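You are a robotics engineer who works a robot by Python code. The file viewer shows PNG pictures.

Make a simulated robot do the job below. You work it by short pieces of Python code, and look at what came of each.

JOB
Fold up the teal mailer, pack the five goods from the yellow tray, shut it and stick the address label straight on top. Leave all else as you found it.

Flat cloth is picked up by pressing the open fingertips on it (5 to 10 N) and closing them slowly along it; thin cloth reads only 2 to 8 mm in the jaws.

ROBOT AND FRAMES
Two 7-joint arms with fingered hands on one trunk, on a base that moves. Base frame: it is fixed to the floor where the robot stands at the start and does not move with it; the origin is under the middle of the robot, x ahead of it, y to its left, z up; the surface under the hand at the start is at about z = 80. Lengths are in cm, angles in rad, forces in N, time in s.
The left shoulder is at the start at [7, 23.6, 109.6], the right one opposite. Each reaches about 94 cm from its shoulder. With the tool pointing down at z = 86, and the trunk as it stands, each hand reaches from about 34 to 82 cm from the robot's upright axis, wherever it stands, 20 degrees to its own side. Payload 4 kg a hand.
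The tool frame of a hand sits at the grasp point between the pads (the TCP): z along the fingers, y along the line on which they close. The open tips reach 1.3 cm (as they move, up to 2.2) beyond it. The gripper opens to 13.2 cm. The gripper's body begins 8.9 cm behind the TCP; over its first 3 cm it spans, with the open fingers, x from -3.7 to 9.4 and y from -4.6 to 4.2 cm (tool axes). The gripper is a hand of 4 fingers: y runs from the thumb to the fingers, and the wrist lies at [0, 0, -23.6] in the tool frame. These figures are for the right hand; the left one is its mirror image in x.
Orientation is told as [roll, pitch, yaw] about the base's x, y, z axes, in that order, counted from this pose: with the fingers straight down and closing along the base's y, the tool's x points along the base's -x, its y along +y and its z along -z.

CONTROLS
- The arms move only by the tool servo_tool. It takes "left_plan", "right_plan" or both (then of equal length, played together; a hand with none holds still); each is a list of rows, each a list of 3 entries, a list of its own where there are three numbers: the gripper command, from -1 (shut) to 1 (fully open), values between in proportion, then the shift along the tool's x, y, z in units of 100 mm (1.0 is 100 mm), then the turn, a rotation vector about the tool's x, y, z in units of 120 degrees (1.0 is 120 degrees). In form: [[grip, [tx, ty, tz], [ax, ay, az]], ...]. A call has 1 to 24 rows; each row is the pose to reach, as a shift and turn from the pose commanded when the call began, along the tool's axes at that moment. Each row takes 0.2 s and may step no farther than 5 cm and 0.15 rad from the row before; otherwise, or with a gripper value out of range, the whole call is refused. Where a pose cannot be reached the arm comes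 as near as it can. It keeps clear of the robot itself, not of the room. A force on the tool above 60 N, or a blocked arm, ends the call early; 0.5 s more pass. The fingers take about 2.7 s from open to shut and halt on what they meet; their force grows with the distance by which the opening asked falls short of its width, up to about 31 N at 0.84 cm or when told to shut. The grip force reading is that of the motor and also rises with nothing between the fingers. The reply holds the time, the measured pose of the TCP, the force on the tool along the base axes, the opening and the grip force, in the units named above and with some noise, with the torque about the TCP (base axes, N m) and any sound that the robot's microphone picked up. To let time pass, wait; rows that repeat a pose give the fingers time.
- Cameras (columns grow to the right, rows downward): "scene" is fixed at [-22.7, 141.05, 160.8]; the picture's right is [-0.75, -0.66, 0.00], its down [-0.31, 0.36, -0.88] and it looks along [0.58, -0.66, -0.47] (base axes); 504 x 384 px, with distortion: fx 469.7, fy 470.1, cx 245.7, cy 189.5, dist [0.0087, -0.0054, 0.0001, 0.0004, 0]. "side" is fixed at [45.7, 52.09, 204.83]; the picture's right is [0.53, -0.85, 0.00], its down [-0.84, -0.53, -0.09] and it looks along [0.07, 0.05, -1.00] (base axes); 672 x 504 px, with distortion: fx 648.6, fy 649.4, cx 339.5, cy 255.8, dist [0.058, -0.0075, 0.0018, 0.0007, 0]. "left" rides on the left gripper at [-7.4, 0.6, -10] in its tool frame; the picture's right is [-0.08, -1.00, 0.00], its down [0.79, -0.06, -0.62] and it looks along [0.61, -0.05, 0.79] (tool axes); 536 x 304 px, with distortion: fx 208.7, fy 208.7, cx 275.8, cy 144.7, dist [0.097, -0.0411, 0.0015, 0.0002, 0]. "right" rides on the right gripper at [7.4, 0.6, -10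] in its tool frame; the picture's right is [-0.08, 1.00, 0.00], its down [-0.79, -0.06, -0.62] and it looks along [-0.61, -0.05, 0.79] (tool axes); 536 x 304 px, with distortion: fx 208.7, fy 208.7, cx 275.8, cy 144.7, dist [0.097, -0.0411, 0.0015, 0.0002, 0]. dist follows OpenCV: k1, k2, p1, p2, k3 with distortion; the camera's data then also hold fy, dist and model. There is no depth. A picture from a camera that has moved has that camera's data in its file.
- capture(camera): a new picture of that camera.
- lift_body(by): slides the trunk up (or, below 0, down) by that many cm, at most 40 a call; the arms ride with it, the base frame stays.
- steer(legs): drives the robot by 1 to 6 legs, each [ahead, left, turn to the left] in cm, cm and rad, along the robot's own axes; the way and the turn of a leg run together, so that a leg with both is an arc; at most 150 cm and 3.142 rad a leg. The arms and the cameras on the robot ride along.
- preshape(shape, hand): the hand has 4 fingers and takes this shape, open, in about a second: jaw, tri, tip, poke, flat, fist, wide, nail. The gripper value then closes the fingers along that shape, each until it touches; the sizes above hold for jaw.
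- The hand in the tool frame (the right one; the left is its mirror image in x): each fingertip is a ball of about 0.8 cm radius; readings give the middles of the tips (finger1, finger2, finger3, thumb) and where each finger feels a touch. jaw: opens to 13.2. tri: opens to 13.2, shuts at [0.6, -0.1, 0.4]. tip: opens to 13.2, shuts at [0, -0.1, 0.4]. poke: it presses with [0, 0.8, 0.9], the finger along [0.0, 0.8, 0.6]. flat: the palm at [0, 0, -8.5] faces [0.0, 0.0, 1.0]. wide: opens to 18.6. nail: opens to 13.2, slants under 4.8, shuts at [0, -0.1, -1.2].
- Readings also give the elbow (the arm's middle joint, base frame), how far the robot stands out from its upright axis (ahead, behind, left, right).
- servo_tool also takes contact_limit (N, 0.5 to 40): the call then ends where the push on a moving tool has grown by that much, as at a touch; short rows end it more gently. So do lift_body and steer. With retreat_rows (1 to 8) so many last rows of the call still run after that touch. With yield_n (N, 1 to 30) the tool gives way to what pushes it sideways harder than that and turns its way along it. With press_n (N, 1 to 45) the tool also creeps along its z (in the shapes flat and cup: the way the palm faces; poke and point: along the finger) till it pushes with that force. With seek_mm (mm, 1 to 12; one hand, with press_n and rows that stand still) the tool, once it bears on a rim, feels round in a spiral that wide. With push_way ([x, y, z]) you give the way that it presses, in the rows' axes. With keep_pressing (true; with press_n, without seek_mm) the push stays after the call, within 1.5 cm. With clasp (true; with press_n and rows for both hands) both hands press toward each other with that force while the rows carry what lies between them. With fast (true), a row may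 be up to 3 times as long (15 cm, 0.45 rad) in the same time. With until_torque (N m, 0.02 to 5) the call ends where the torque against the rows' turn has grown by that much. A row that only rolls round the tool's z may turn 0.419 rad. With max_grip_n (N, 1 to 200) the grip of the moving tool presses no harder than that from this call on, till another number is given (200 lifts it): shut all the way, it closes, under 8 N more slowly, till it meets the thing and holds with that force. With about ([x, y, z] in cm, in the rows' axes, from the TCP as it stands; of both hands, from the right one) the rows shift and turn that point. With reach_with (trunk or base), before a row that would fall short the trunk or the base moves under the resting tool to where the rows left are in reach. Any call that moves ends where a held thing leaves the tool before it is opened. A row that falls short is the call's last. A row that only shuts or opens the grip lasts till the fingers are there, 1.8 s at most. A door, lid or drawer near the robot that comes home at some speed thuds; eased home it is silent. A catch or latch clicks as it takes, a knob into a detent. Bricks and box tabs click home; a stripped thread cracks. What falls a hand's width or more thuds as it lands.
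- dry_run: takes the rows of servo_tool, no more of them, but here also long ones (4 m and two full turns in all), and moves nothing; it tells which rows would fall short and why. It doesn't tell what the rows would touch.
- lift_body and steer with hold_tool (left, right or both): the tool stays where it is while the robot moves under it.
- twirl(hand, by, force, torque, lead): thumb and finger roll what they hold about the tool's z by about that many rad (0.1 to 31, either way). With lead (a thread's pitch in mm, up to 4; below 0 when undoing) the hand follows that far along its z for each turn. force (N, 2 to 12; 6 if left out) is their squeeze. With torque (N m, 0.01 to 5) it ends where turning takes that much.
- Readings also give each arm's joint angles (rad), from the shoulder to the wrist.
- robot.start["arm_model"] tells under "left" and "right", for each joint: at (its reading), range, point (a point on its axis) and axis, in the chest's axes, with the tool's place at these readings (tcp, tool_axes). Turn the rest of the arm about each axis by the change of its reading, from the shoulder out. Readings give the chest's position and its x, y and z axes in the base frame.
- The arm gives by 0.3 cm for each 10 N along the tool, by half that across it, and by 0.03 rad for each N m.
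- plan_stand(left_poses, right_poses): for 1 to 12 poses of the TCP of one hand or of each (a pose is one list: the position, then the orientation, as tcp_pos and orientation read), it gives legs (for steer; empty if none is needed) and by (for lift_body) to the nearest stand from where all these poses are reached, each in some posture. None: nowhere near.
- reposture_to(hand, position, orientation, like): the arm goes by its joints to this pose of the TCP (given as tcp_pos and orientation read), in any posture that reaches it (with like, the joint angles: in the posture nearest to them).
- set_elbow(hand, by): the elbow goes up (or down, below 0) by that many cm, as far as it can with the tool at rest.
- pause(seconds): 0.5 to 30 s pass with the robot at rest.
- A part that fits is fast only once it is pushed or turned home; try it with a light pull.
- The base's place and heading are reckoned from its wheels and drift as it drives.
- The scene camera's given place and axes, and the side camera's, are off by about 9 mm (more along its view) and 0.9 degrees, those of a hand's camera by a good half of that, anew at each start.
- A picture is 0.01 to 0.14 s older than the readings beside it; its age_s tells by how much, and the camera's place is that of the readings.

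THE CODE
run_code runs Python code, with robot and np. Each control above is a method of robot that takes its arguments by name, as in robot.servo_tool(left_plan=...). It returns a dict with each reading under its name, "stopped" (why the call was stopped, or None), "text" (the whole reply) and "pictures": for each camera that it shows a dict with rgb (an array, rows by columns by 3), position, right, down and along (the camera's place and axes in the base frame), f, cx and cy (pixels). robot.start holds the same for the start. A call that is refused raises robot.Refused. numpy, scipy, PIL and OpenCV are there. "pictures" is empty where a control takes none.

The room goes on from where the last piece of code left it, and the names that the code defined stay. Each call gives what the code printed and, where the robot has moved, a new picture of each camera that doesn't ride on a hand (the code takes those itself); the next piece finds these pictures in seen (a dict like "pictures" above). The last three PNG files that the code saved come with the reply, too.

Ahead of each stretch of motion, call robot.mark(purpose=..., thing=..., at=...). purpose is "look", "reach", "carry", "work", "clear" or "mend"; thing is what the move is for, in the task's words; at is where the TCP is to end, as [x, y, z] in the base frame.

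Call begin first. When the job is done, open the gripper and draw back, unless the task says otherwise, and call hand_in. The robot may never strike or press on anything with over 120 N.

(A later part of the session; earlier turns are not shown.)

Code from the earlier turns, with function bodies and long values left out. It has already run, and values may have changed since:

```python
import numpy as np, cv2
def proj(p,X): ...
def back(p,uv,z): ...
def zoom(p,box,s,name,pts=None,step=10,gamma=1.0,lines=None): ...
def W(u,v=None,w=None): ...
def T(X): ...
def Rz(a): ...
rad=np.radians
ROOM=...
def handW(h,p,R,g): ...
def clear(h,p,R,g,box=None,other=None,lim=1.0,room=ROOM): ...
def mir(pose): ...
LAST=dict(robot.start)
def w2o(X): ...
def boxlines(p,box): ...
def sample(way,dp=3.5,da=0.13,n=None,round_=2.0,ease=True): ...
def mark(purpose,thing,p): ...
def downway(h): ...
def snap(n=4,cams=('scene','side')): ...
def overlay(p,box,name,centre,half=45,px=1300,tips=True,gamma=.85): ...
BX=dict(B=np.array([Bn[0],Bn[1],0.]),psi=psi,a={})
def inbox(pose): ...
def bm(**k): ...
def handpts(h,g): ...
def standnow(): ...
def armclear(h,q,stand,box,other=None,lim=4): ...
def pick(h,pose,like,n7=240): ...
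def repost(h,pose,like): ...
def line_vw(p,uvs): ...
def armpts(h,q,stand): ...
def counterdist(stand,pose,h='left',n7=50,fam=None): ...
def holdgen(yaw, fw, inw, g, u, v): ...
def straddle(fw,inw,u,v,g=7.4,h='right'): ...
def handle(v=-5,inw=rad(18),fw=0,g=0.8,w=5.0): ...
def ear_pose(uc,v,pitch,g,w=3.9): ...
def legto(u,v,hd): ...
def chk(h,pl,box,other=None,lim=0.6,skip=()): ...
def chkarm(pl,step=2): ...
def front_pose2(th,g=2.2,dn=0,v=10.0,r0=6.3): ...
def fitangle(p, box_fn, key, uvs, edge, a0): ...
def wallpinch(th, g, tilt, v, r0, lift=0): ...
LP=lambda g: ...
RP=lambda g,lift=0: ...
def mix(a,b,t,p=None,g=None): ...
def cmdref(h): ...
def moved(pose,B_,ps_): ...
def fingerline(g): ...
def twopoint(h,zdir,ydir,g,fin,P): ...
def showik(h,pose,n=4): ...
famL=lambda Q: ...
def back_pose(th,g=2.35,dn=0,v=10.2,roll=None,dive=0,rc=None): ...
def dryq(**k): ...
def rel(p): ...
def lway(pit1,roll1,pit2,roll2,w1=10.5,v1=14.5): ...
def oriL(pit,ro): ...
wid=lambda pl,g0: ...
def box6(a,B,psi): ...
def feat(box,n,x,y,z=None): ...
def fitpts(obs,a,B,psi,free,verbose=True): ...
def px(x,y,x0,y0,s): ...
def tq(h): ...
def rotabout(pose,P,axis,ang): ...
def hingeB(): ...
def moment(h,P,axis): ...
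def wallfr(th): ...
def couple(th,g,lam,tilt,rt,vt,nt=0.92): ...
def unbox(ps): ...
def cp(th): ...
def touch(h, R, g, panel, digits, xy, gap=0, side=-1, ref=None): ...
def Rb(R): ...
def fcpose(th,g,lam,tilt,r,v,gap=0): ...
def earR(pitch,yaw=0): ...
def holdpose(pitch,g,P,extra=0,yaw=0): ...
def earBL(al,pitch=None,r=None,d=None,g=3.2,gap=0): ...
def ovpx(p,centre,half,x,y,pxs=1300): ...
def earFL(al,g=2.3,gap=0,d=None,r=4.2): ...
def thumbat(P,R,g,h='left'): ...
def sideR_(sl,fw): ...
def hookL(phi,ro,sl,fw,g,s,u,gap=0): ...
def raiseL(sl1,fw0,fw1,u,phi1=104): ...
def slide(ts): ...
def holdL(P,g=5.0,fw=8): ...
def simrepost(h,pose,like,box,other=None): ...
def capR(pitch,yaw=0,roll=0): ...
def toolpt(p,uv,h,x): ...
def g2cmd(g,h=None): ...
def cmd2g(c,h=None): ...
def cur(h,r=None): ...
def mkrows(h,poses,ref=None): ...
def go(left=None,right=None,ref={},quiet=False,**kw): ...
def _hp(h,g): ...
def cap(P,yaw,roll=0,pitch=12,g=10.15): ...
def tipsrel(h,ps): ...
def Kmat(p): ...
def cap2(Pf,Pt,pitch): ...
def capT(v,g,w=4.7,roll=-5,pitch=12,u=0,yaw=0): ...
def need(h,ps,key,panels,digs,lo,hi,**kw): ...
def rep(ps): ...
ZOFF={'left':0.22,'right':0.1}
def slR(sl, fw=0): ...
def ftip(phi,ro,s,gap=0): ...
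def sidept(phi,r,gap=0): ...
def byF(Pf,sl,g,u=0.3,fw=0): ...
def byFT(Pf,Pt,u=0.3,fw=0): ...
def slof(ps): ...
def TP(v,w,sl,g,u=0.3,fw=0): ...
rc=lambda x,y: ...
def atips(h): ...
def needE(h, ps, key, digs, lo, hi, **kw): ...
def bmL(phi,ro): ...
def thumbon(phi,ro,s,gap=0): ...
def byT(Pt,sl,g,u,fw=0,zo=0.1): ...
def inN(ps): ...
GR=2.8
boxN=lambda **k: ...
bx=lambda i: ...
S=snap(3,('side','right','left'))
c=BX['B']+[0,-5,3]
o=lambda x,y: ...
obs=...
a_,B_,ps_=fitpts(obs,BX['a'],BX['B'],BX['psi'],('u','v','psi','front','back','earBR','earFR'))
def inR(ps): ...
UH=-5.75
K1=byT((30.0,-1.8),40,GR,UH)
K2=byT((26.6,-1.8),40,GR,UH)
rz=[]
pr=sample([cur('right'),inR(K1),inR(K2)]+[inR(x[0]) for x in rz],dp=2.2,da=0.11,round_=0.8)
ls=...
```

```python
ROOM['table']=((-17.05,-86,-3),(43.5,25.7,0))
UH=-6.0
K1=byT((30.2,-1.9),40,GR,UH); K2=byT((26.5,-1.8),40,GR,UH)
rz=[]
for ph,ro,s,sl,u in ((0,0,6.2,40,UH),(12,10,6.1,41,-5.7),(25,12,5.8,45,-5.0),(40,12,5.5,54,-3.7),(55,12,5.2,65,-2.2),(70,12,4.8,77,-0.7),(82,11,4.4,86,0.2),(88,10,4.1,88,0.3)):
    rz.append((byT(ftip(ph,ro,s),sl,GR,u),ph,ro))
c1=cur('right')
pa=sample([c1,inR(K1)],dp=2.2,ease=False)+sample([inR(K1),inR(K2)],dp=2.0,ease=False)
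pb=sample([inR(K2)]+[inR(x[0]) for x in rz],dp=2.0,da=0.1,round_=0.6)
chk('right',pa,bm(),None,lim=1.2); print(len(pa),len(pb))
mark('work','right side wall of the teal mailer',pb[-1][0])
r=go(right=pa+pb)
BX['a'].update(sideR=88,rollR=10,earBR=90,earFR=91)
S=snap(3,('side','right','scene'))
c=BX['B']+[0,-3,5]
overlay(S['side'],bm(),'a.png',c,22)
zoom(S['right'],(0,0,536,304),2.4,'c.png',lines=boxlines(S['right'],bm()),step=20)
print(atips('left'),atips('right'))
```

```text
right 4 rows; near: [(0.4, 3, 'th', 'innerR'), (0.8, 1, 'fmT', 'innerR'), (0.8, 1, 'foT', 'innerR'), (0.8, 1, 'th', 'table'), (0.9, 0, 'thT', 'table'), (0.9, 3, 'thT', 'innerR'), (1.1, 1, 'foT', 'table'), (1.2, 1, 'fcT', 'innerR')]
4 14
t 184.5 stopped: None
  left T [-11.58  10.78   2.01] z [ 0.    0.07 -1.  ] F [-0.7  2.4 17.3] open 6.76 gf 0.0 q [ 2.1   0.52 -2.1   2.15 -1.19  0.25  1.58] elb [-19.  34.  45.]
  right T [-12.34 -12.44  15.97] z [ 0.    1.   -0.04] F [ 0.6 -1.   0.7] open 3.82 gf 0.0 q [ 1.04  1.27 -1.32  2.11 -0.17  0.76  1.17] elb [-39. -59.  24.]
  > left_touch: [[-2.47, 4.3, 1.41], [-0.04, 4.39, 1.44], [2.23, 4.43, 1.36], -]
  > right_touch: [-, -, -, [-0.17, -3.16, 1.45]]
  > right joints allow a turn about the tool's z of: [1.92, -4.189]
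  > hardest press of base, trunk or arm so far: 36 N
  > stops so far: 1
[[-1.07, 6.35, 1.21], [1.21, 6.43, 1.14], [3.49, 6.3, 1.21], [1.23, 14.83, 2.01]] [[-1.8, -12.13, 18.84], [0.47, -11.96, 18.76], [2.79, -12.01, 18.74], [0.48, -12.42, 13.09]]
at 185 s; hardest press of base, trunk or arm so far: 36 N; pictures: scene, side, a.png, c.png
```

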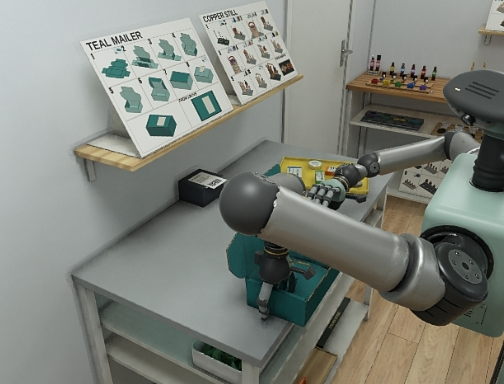

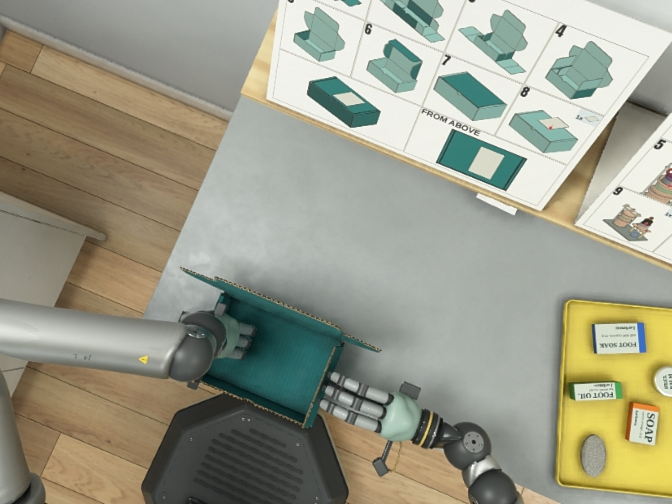

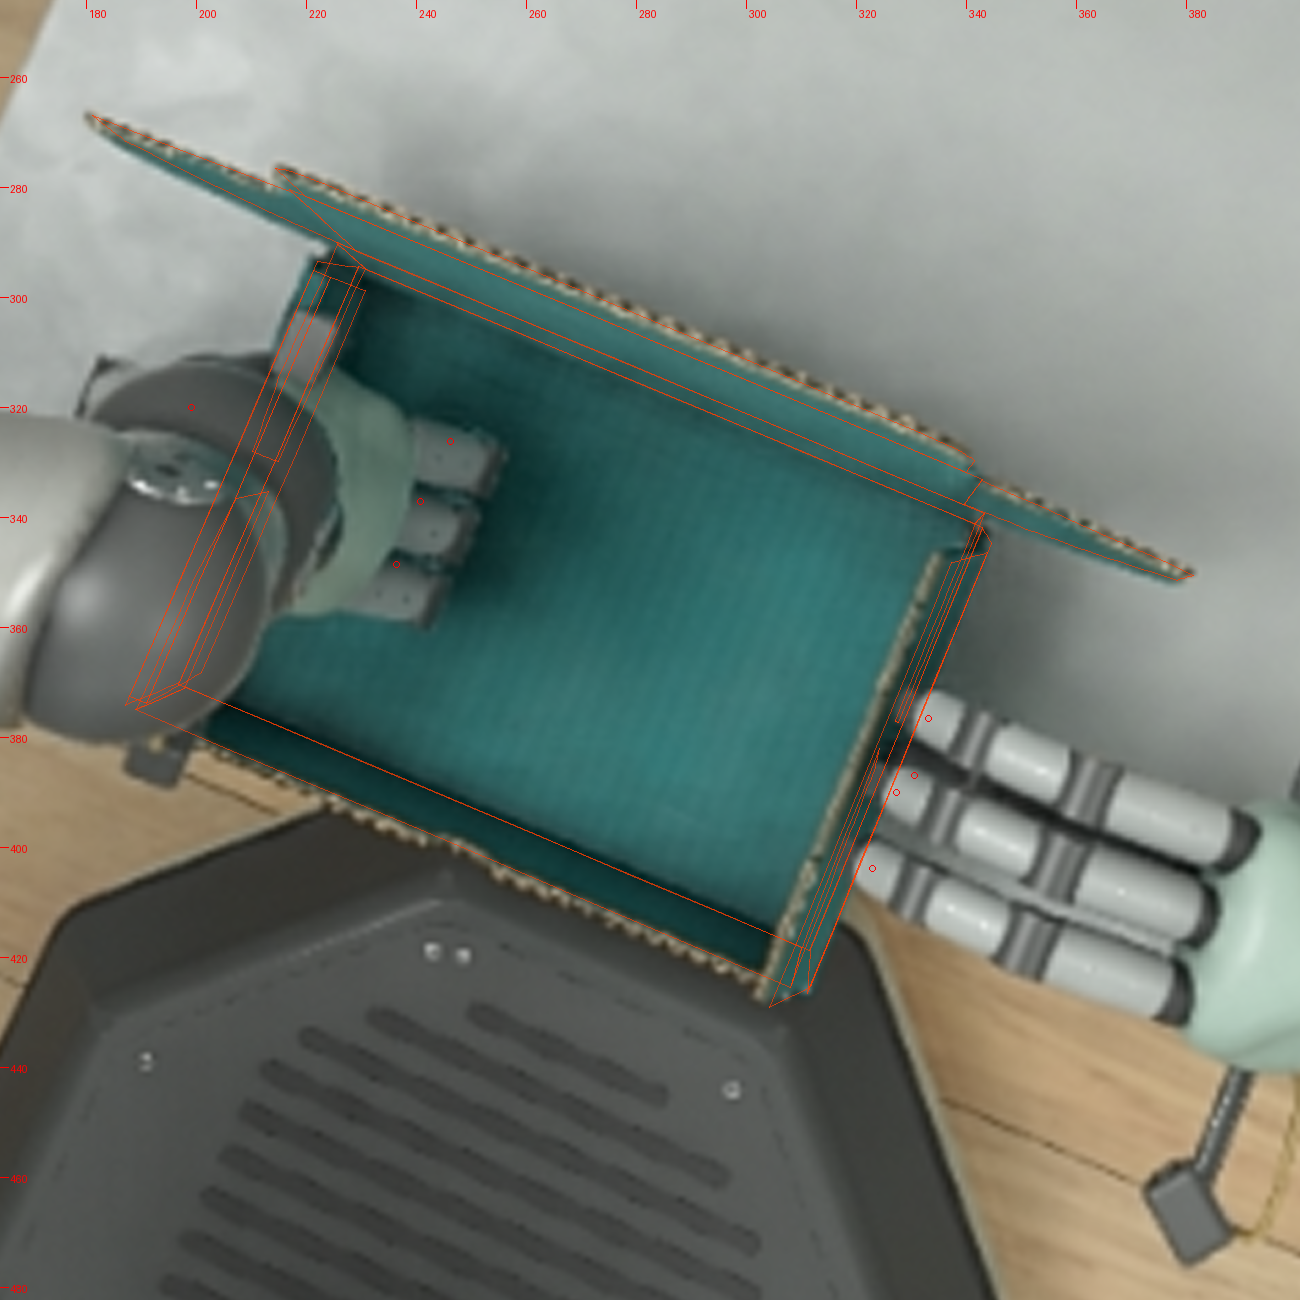

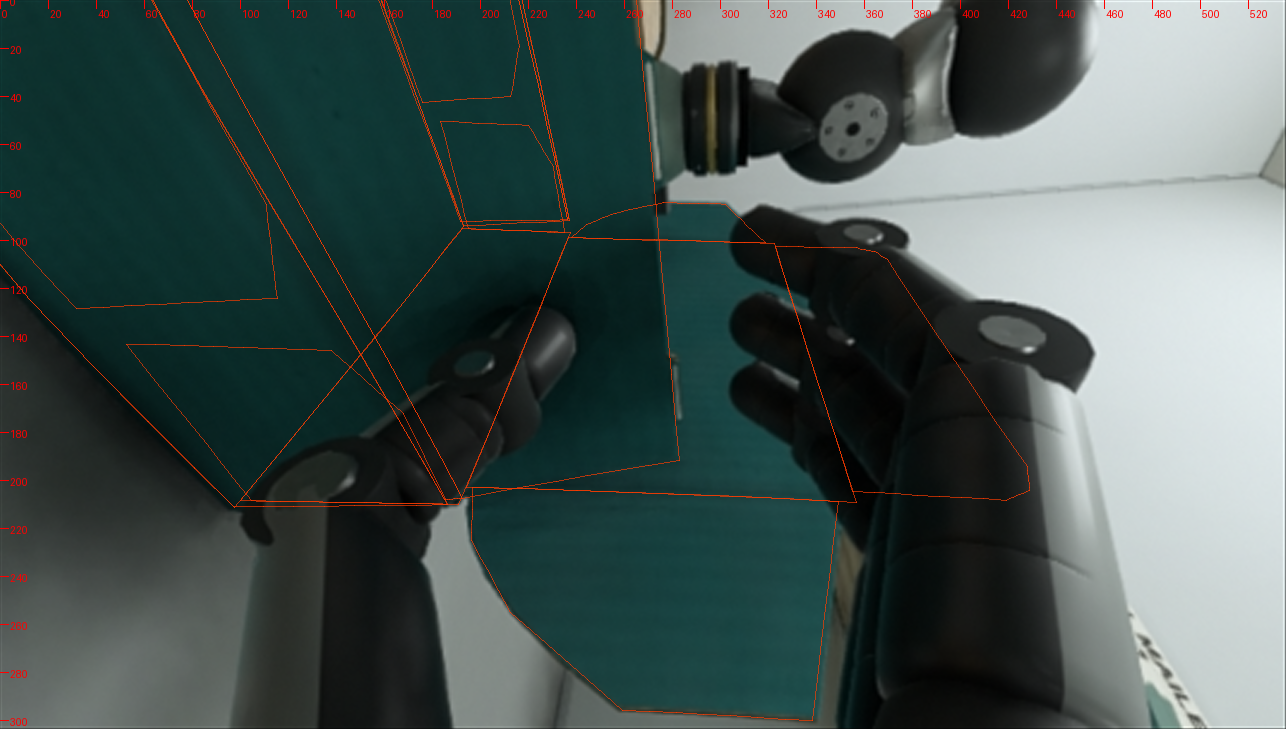

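```python
ZOFF['left']=0.15
def byFv(Pf,vt,g,u=0.3):
    D=2*g+0.2; sl=np.degrees(np.arccos(np.clip((vt-Pf[0])/D,-1,1))); return byF(Pf,sl,g,u)
ks=[(byT((12.6,10.6),92,GR,0.3),88,9),(byT((12.9,8.7),85,GR,0.3),88,8)]
ks+=[(byFv(ftip(90,ro,s),vt,GR),90,ro) for ro,s,vt in ((15,5.7,13.2),(30,5.1,13.2),(50,4.5,13.1),(70,4.1,13.0),(90,4.0,12.9),(112,4.2,12.85),(130,4.7,12.8),(140,5.3,12.8),(148,6.1,12.8))]
for k,ph,ro in ks:
    q=inR(k); b=bm(sideR=ph,rollR=ro)
    print(ph,ro,slof(k),tipsrel('right',q)['fm'],tipsrel('right',q)['th'],[c_ for c_ in clear('right',*q,b,handW('left',*cur('left')),0.8) if c_[1][:2] not in('fc','fo')][:5])
pr=sample([cur('right')]+[inR(x[0]) for x in ks],dp=1.5,da=0.1,round_=0.4)
print(len(pr),dryq(right=pr))
```

```text
88 9 92.0 [0.3, -12.7, 16.5] [0.3, -12.6, 10.7] [(-0.1, 'thT', 'innerR'), (0.3, 'th', 'innerR'), (0.7, 'fmT', 'innerR')]
88 8 85.0 [0.3, -12.3, 14.6] [0.3, -12.9, 8.8] [(-0.0, 'fmT', 'innerR'), (-0.0, 'thT', 'innerR'), (-0.0, 'thT', 'spineR'), (0.3, 'thT', 'sideR'), (0.5, 'th', 'innerR')]
90 15 68.8 [0.3, -11.1, 14.4] [0.3, -13.3, 9.1] [(0.0, 'fmT', 'innerR'), (0.6, 'fm', 'innerR'), (0.8, 'thT', 'innerR'), (0.8, 'thT', 'spineR')]
90 30 54.9 [0.3, -9.9, 13.6] [0.3, -13.3, 8.9] [(0.1, 'fmT', 'innerR'), (0.6, 'fm', 'innerR'), (0.8, 'thT', 'innerR'), (0.8, 'thT', 'spineR')]
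90 50 40.1 [0.3, -8.7, 12.2] [0.3, -13.2, 8.6] [(0.1, 'fmT', 'innerR'), (0.6, 'thT', 'sideR'), (0.6, 'thT', 'spineR'), (0.7, 'fm', 'innerR'), (0.7, 'thT', 'innerR')]
90 70 28.3 [0.3, -7.9, 10.8] [0.3, -13.0, 8.2] [(0.1, 'fmT', 'innerR'), (0.4, 'thT', 'sideR'), (0.4, 'thT', 'spineR'), (0.7, 'thT', 'innerR'), (0.8, 'fm', 'innerR')]
90 90 17.1 [0.3, -7.4, 9.4] [0.3, -12.9, 7.8] [(0.2, 'fmT', 'innerR'), (0.2, 'thT', 'sideR'), (0.2, 'thT', 'spineR'), (0.8, 'th', 'sideR'), (0.8, 'th', 'spineR')]
90 112 -0.0 [0.3, -7.0, 7.7] [0.3, -12.8, 7.8] [(0.1, 'fmT', 'innerR'), (0.2, 'thT', 'sideR'), (0.2, 'thT', 'spineR'), (0.6, 'th', 'sideR'), (0.6, 'th', 'spineR')]
90 130 7.6 [0.3, -7.1, 6.0] [0.3, -12.8, 5.4] [(0.1, 'fmT', 'innerR'), (0.1, 'thT', 'sideR'), (0.6, 'th', 'sideR'), (0.6, 'thT', 'earBR'), (0.8, 'fm', 'innerR')]
90 140 11.3 [0.3, -7.1, 4.8] [0.3, -12.8, 3.8] [(0.1, 'fmT', 'innerR'), (0.1, 'thT', 'sideR'), (0.5, 'thT', 'earBR'), (0.6, 'th', 'sideR'), (0.7, 'fm', 'innerR')]
90 148 15.1 [0.3, -7.2, 3.6] [0.3, -12.8, 2.2] [(0.1, 'fmT', 'innerR'), (0.1, 'thT', 'sideR'), (0.5, 'thT', 'earBR'), (0.6, 'fm', 'innerR'), (0.6, 'th', 'sideR')]
22 every row is in reach
at 185 s; hardest press of base, trunk or arm so far: 36 N; pictures: scene, side
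```

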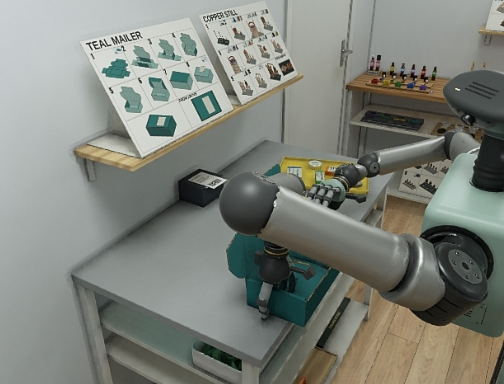

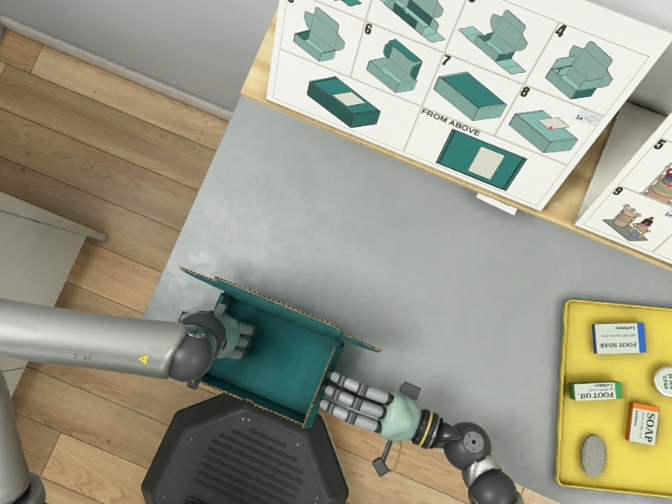

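```python
ks=[byT((12.6,10.6),92,GR,0.3),byT((12.95,8.9),85,GR,0.3)]+[byT(P,sl,GR,0.3) for P,sl in (((13.3,8.5),71),((13.2,8.0),56),((13.0,7.3),42),((12.9,6.5),29),((12.85,5.5),18),((12.8,4.5),9),((12.8,3.6),2),((12.8,2.9),-2))]
pr=sample([cur('right')]+[inR(k) for k in ks],dp=1.4,da=0.11,round_=0.4)
pr=[(p,R,GR) for p,R,g in pr]
print(len(pr),dryq(right=pr))
mark('work','right inner wall of the teal mailer',pr[-1][0])
r=go(right=pr,contact_limit=13)
BX['a'].update(sideR=90,rollR=149)
S=snap(3,('side','right','left'))
overlay(S['side'],bm(),'a.png',c,22)
zoom(S['right'],(0,0,536,304),2.4,'c.png',lines=boxlines(S['right'],bm()),step=20)
print(atips('left'),atips('right'),LAST['right_fingertips'])
```

```text
18 every row is in reach
t 190.7 stopped: None
  left T [-11.61  10.94   2.04] z [ 0.    0.06 -1.  ] F [-0.3  1.5 16.4] open 6.75 gf 0.1 q [ 2.1   0.52 -2.1   2.15 -1.19  0.25  1.58] elb [-19.  34.  44.]
  right T [-12.68  -9.36   3.21] z [ 0.   -0.04 -1.  ] F [ 0.2 -1.   2. ] open 4.07 gf 0.1 q [ 1.96  0.3  -1.86  2.01 -1.3   0.26  1.65] elb [-18. -35.  42.]
  > left_touch: [[-2.31, 4.42, 1.36], [0.07, 4.42, 1.4], [2.2, 4.28, 1.4], -]
  > right_touch: [[2.26, 2.21, 0.95], [0.01, 2.18, 0.82], [-2.3, 2.19, 0.95], [0.04, -2.26, 0.37]]
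  > right joints allow a turn about the tool's z of: [1.396, -4.887]
  > hardest press of base, trunk or arm so far: 36 N
  > stops so far: 1
[[-1.1, 6.43, 1.22], [1.09, 6.4, 1.23], [3.44, 6.5, 1.32], [1.2, 14.98, 2.03]] [[-2.14, -6.75, 2.63], [0.26, -6.92, 2.63], [2.47, -6.85, 2.65], [0.17, -12.77, 2.91]] [[2.31, 2.89, 0.47], [-0.09, 2.72, 0.48], [-2.3, 2.79, 0.46], [-0.01, -3.13, 0.42]]
at 191 s; hardest press of base, trunk or arm so far: 36 N; pictures: scene, side, a.png, c.png
```

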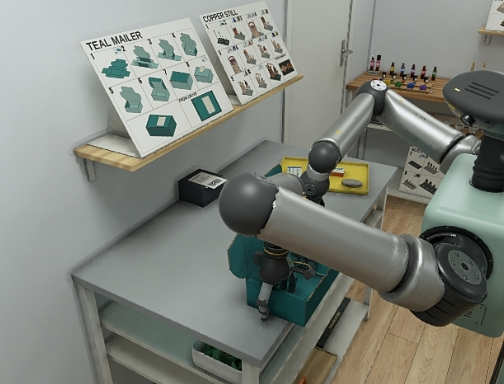

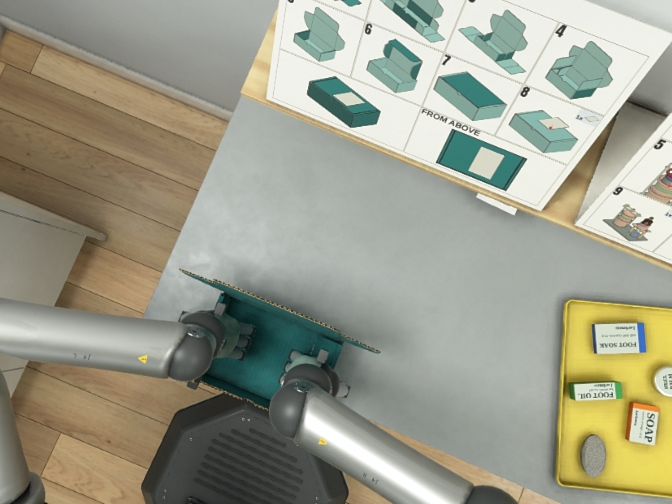

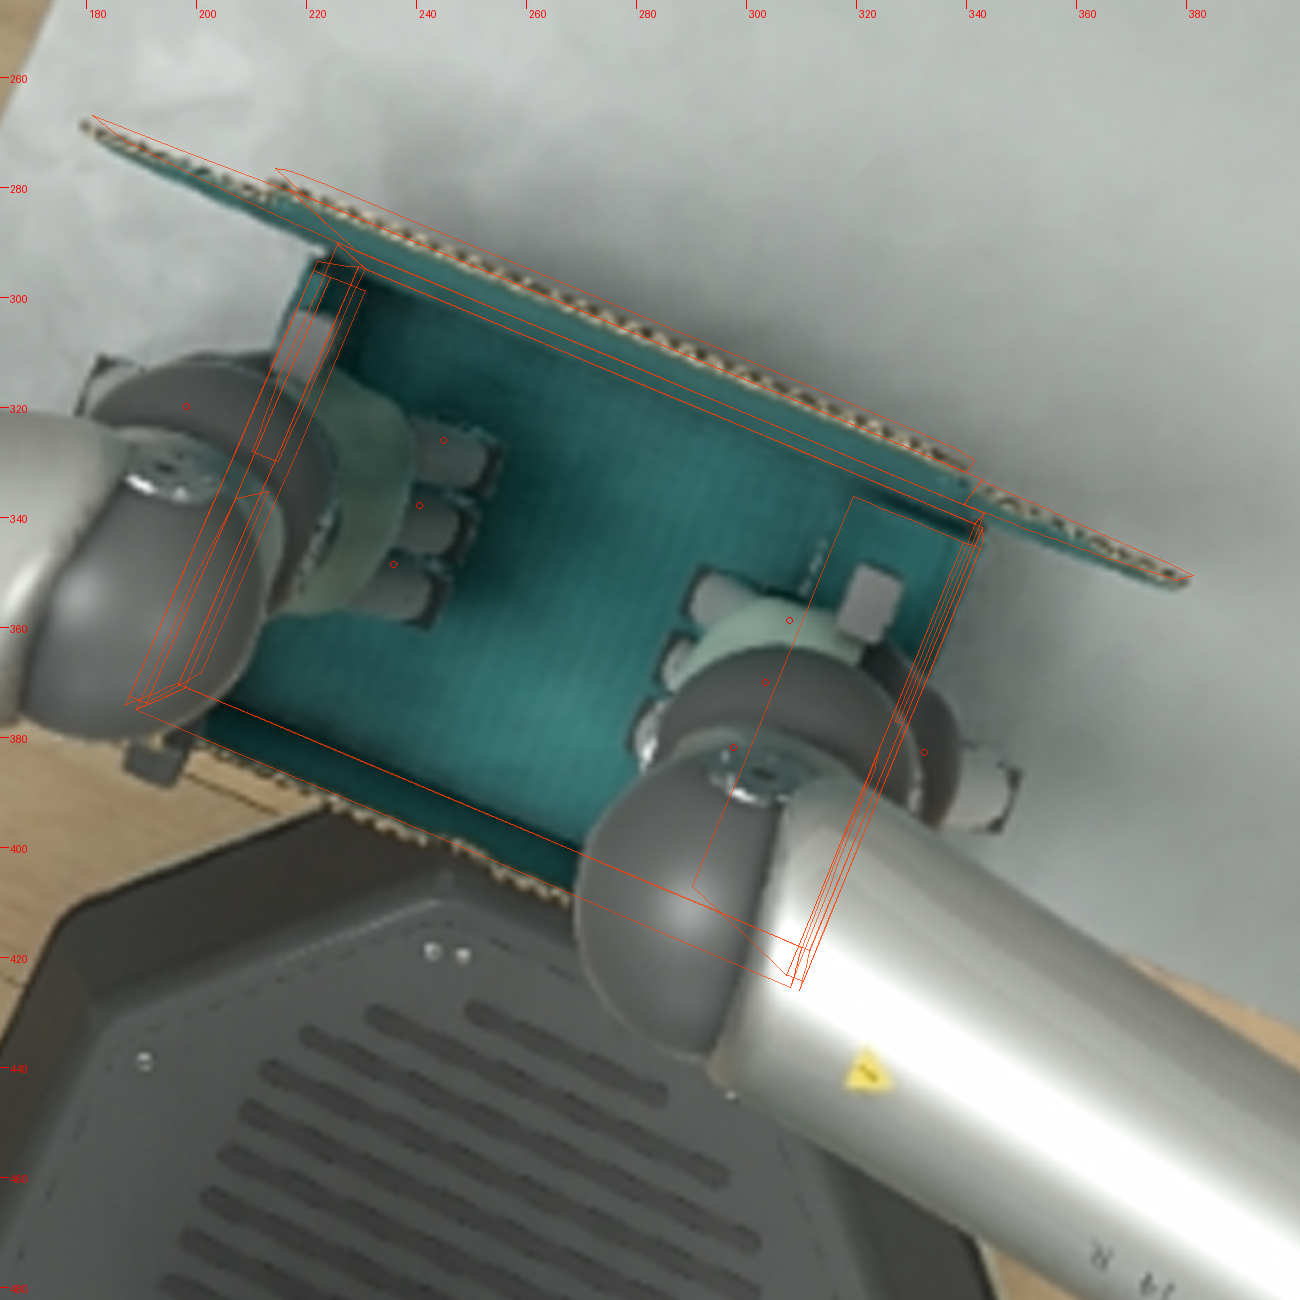

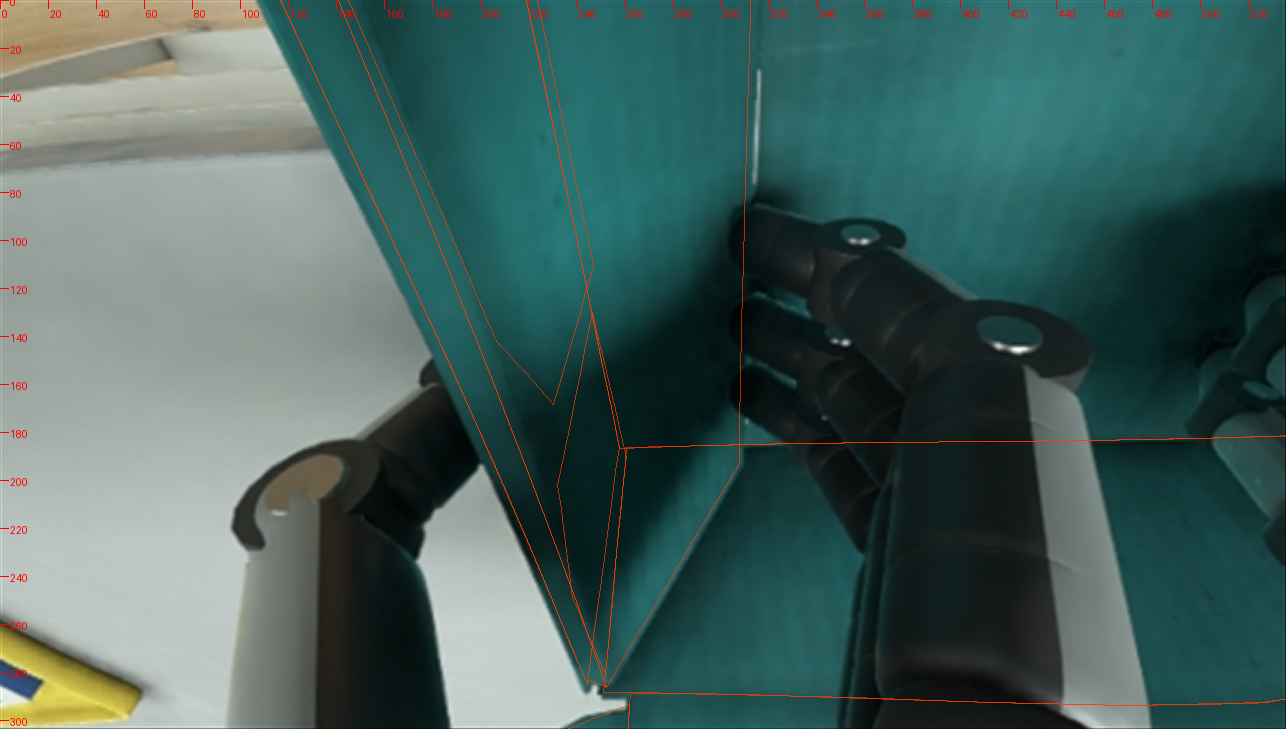

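```python
c1=cur('right'); u1=mir(unbox(c1))
fin=inR((u1[0]+[0,1.65,0.05],slR(4),0.8))
pr=[mix(c1,fin,t,g=g) for t,g in ((0.15,2.2),(0.4,1.6),(0.65,1.0),(0.85,0.8),(1,0.8),(1,0.8))]
mark('work','right inner wall of the teal mailer',pr[-1][0])
r=go(right=pr,max_grip_n=200)
BX['a'].update(rollR=179)
S=snap(3,('right','left'))
zoom(S['left'],(0,0,536,304),2.4,'b.png',step=20)
zoom(S['right'],(0,0,536,304),2.4,'c.png',step=20)
print(atips('left'),atips('right'),LAST['right_fingertips'])
```

```text
t 193.2 stopped: None
  left T [-11.59  11.     2.13] z [ 0.    0.06 -1.  ] F [-0.4  1.3 16.8] open 6.77 gf 0.0 q [ 2.1   0.53 -2.1   2.15 -1.19  0.24  1.58] elb [-19.  34.  44.]
  right T [-12.59 -11.16   3.31] z [-0.    0.07 -1.  ] F [ 0.7  1.8 -0.6] open 1.36 gf 31.1 q [ 1.96  0.45 -1.88  2.09 -1.21  0.24  1.6 ] elb [-20. -40.  41.]
  > left_touch: [[-2.38, 4.26, 1.38], [-0.11, 4.29, 1.43], [2.17, 4.35, 1.41], -]
  > right_touch: [[2.36, 0.47, 0.34], [0.08, 0.49, 0.28], [-2.34, 0.47, 0.27], [0.0, -0.44, 0.15]]
  > right joints allow a turn about the tool's z of: [1.396, -4.712]
  > hardest press of base, trunk or arm so far: 36 N
  > stops so far: 1
[[-1.12, 6.64, 1.42], [1.12, 6.58, 1.33], [3.54, 6.45, 1.38], [1.22, 15.04, 2.11]] [[-2.12, -10.42, 2.96], [0.19, -10.42, 3.05], [2.5, -10.43, 3.01], [0.32, -12.5, 3.16]] [[2.38, 0.98, 0.42], [0.07, 0.98, 0.33], [-2.24, 0.97, 0.37], [-0.06, -1.08, 0.08]]
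at 193 s; hardest press of base, trunk or arm so far: 36 N; pictures: scene, side, b.png, c.png
```

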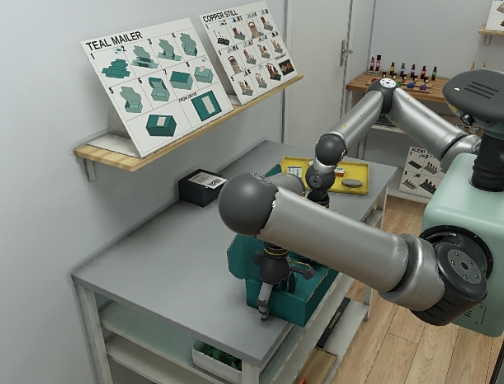

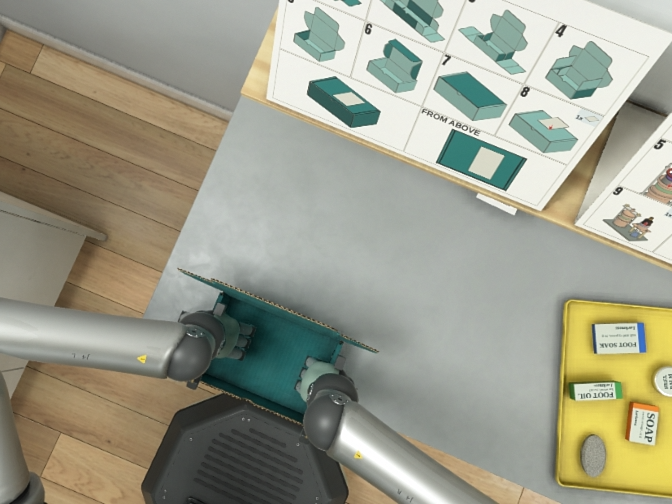

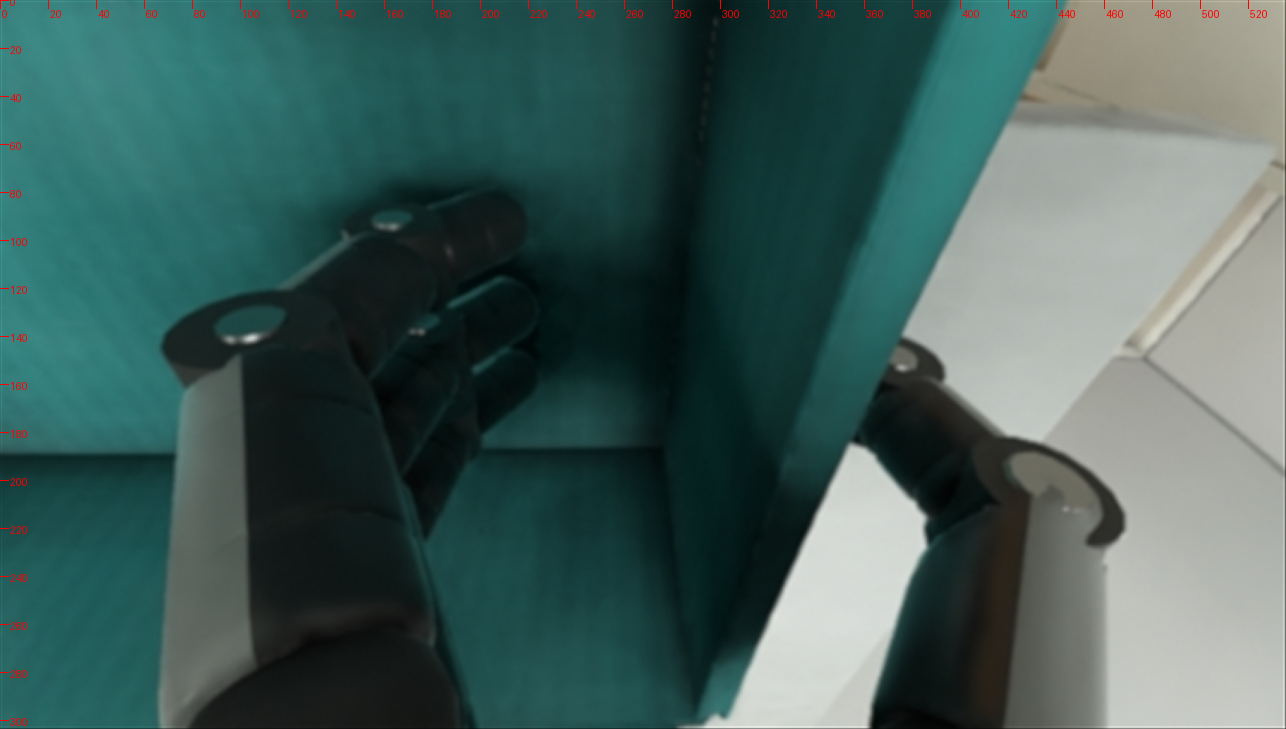

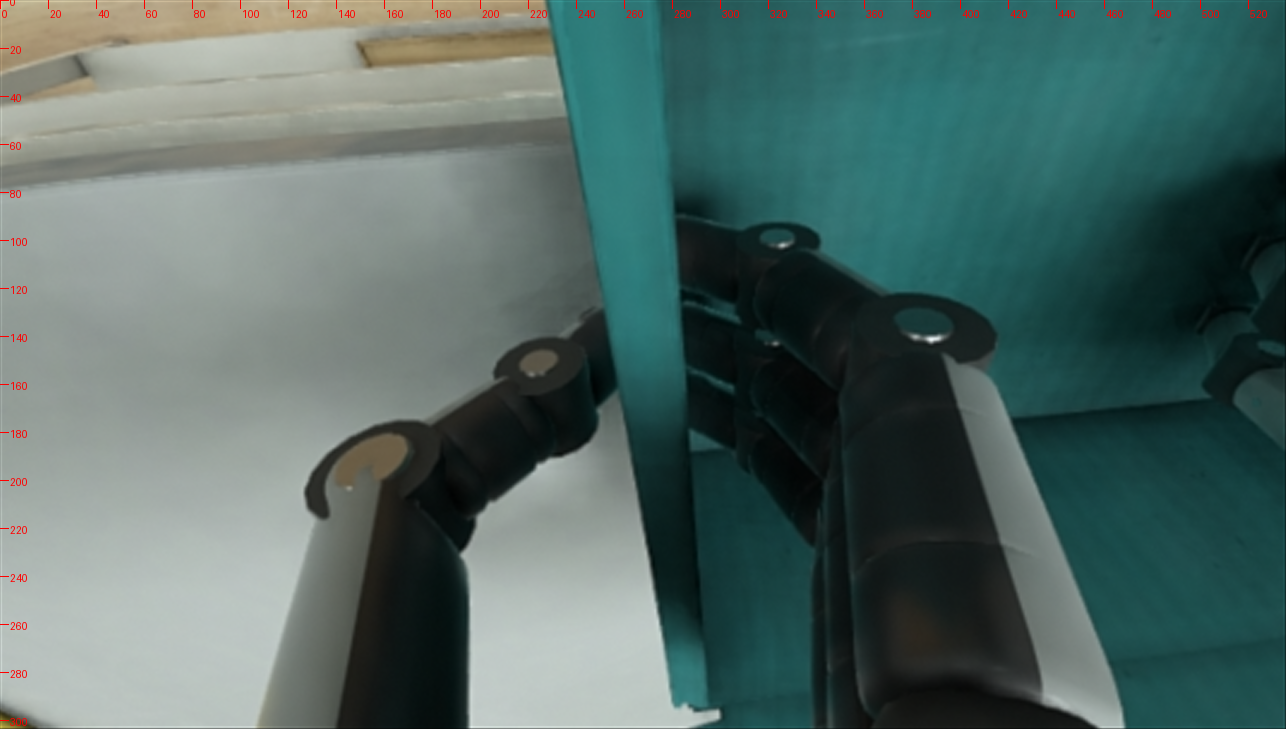

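```python
c1=cur('right'); c1=(c1[0],c1[1],0.8); Pc=rel([0.3,-11.8,3.1]); ax=Rz(BX['psi'])@np.array([1.,0,0])
pr=[rotabout(c1,Pc,ax,-rad(a)) for a in (2,5,8,9,9,9,9)]
mark('work','right inner wall of the teal mailer (tabs into slots)',pr[-1][0])
r=go(right=pr,press_n=22,push_way=downway('right'))
S=snap(3,('right','side'))
zoom(S['right'],(0,0,536,304),2.4,'c.png',step=20,gamma=.8)
print(atips('left'),atips('right'),LAST['right_fingertips'])
```

```text
t 194.9 stopped: None
  left T [-11.53  10.69   2.09] z [ 0.01  0.06 -1.  ] F [ 0.7  1.7 18.3] open 6.69 gf 0.0 q [ 2.09  0.52 -2.1   2.15 -1.19  0.24  1.58] elb [-19.  34.  44.]
  right T [-12.61 -11.     2.77] z [ 0.   -0.08 -1.  ] F [-2.9  0.6 22.4] open 1.4 gf 31.1 q [ 1.98  0.3  -1.9   2.01 -1.3   0.26  1.63] elb [-18. -36.  42.]
  > left_mean force: [0.89, 1.55, 19.11]
  > left_touch: [[-2.5, 4.33, 1.37], [-0.19, 4.31, 1.42], [2.06, 4.39, 1.45], -]
  > right_mean force: [-2.74, -0.31, 22.18]
  > right_touch: [[2.3, 0.43, 0.28], [0.02, 0.43, 0.23], [-2.3, 0.5, 0.33], [-0.08, -0.48, 0.19]]
  > right joints allow a turn about the tool's z of: [1.396, -4.887]
  > hardest press of base, trunk or arm so far: 36 N
  > stops so far: 1
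[[-1.05, 6.33, 1.38], [1.19, 6.27, 1.29], [3.62, 6.26, 1.35], [1.27, 14.74, 2.06]] [[-2.03, -10.24, 2.4], [0.17, -10.32, 2.36], [2.57, -10.34, 2.41], [0.29, -12.35, 2.78]] [[2.27, 1.05, 0.28], [0.07, 0.98, 0.33], [-2.33, 0.96, 0.29], [-0.06, -1.08, 0.08]]
at 195 s; hardest press of base, trunk or arm so far: 36 N; pictures: scene, side, c.png
```

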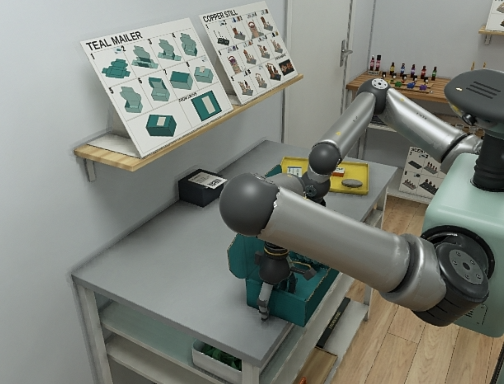

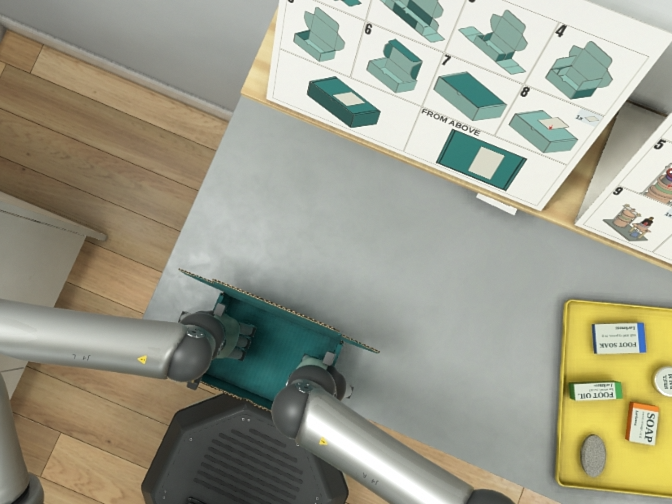

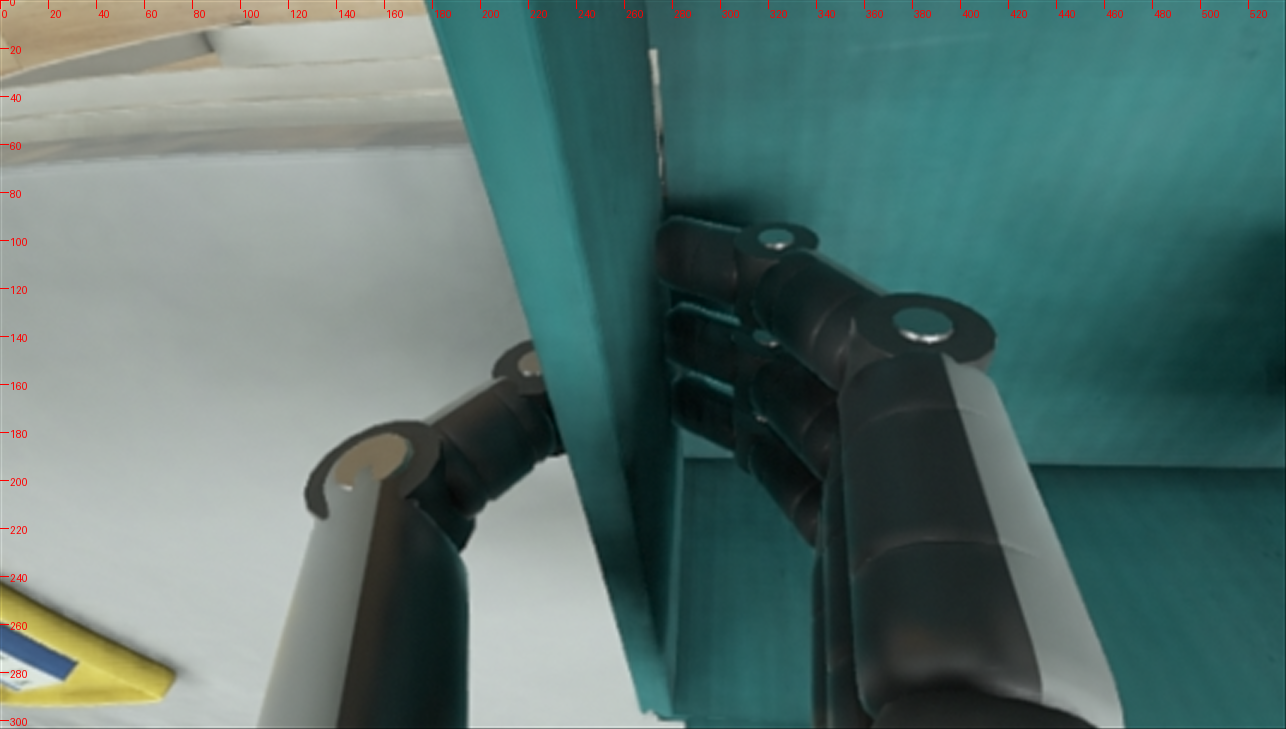

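```python
print(r['text'][-300:])
S=snap(10,('right',))
zoom(S['right'],(230,0,320,110),11,'a.png',step=10,gamma=.7)
zoom(S['right'],(235,150,325,304),8,'b.png',step=10,gamma=.55)
BX['a'].update(rollR=180)
zoom(S['right'],(150,0,400,304),4,'c.png',step=20,gamma=.7,lines=boxlines(S['right'],{k:v for k,v in bm().items() if k in('floor','sideR','spineR','innerR')}))
```

```text
(down, up): [-57.7, 36.3]
robot x, y, heading: [-9.45, 47.56, 0.133]
stands out: [47.4, 28.8, 46.4, 37.8]
chest position: [-9.37, 47.65, 109.83]
chest axes: [[0.9911, 0.1329, -0.0003], [-0.1329, 0.9911, -0.0005], [0.0002, 0.0005, 1.0]]
hardest press of base, trunk or arm so far: 36 N
stops so far: 1
at 195 s; hardest press of base, trunk or arm so far: 36 N; pictures: a.png, b.png, c.png
```

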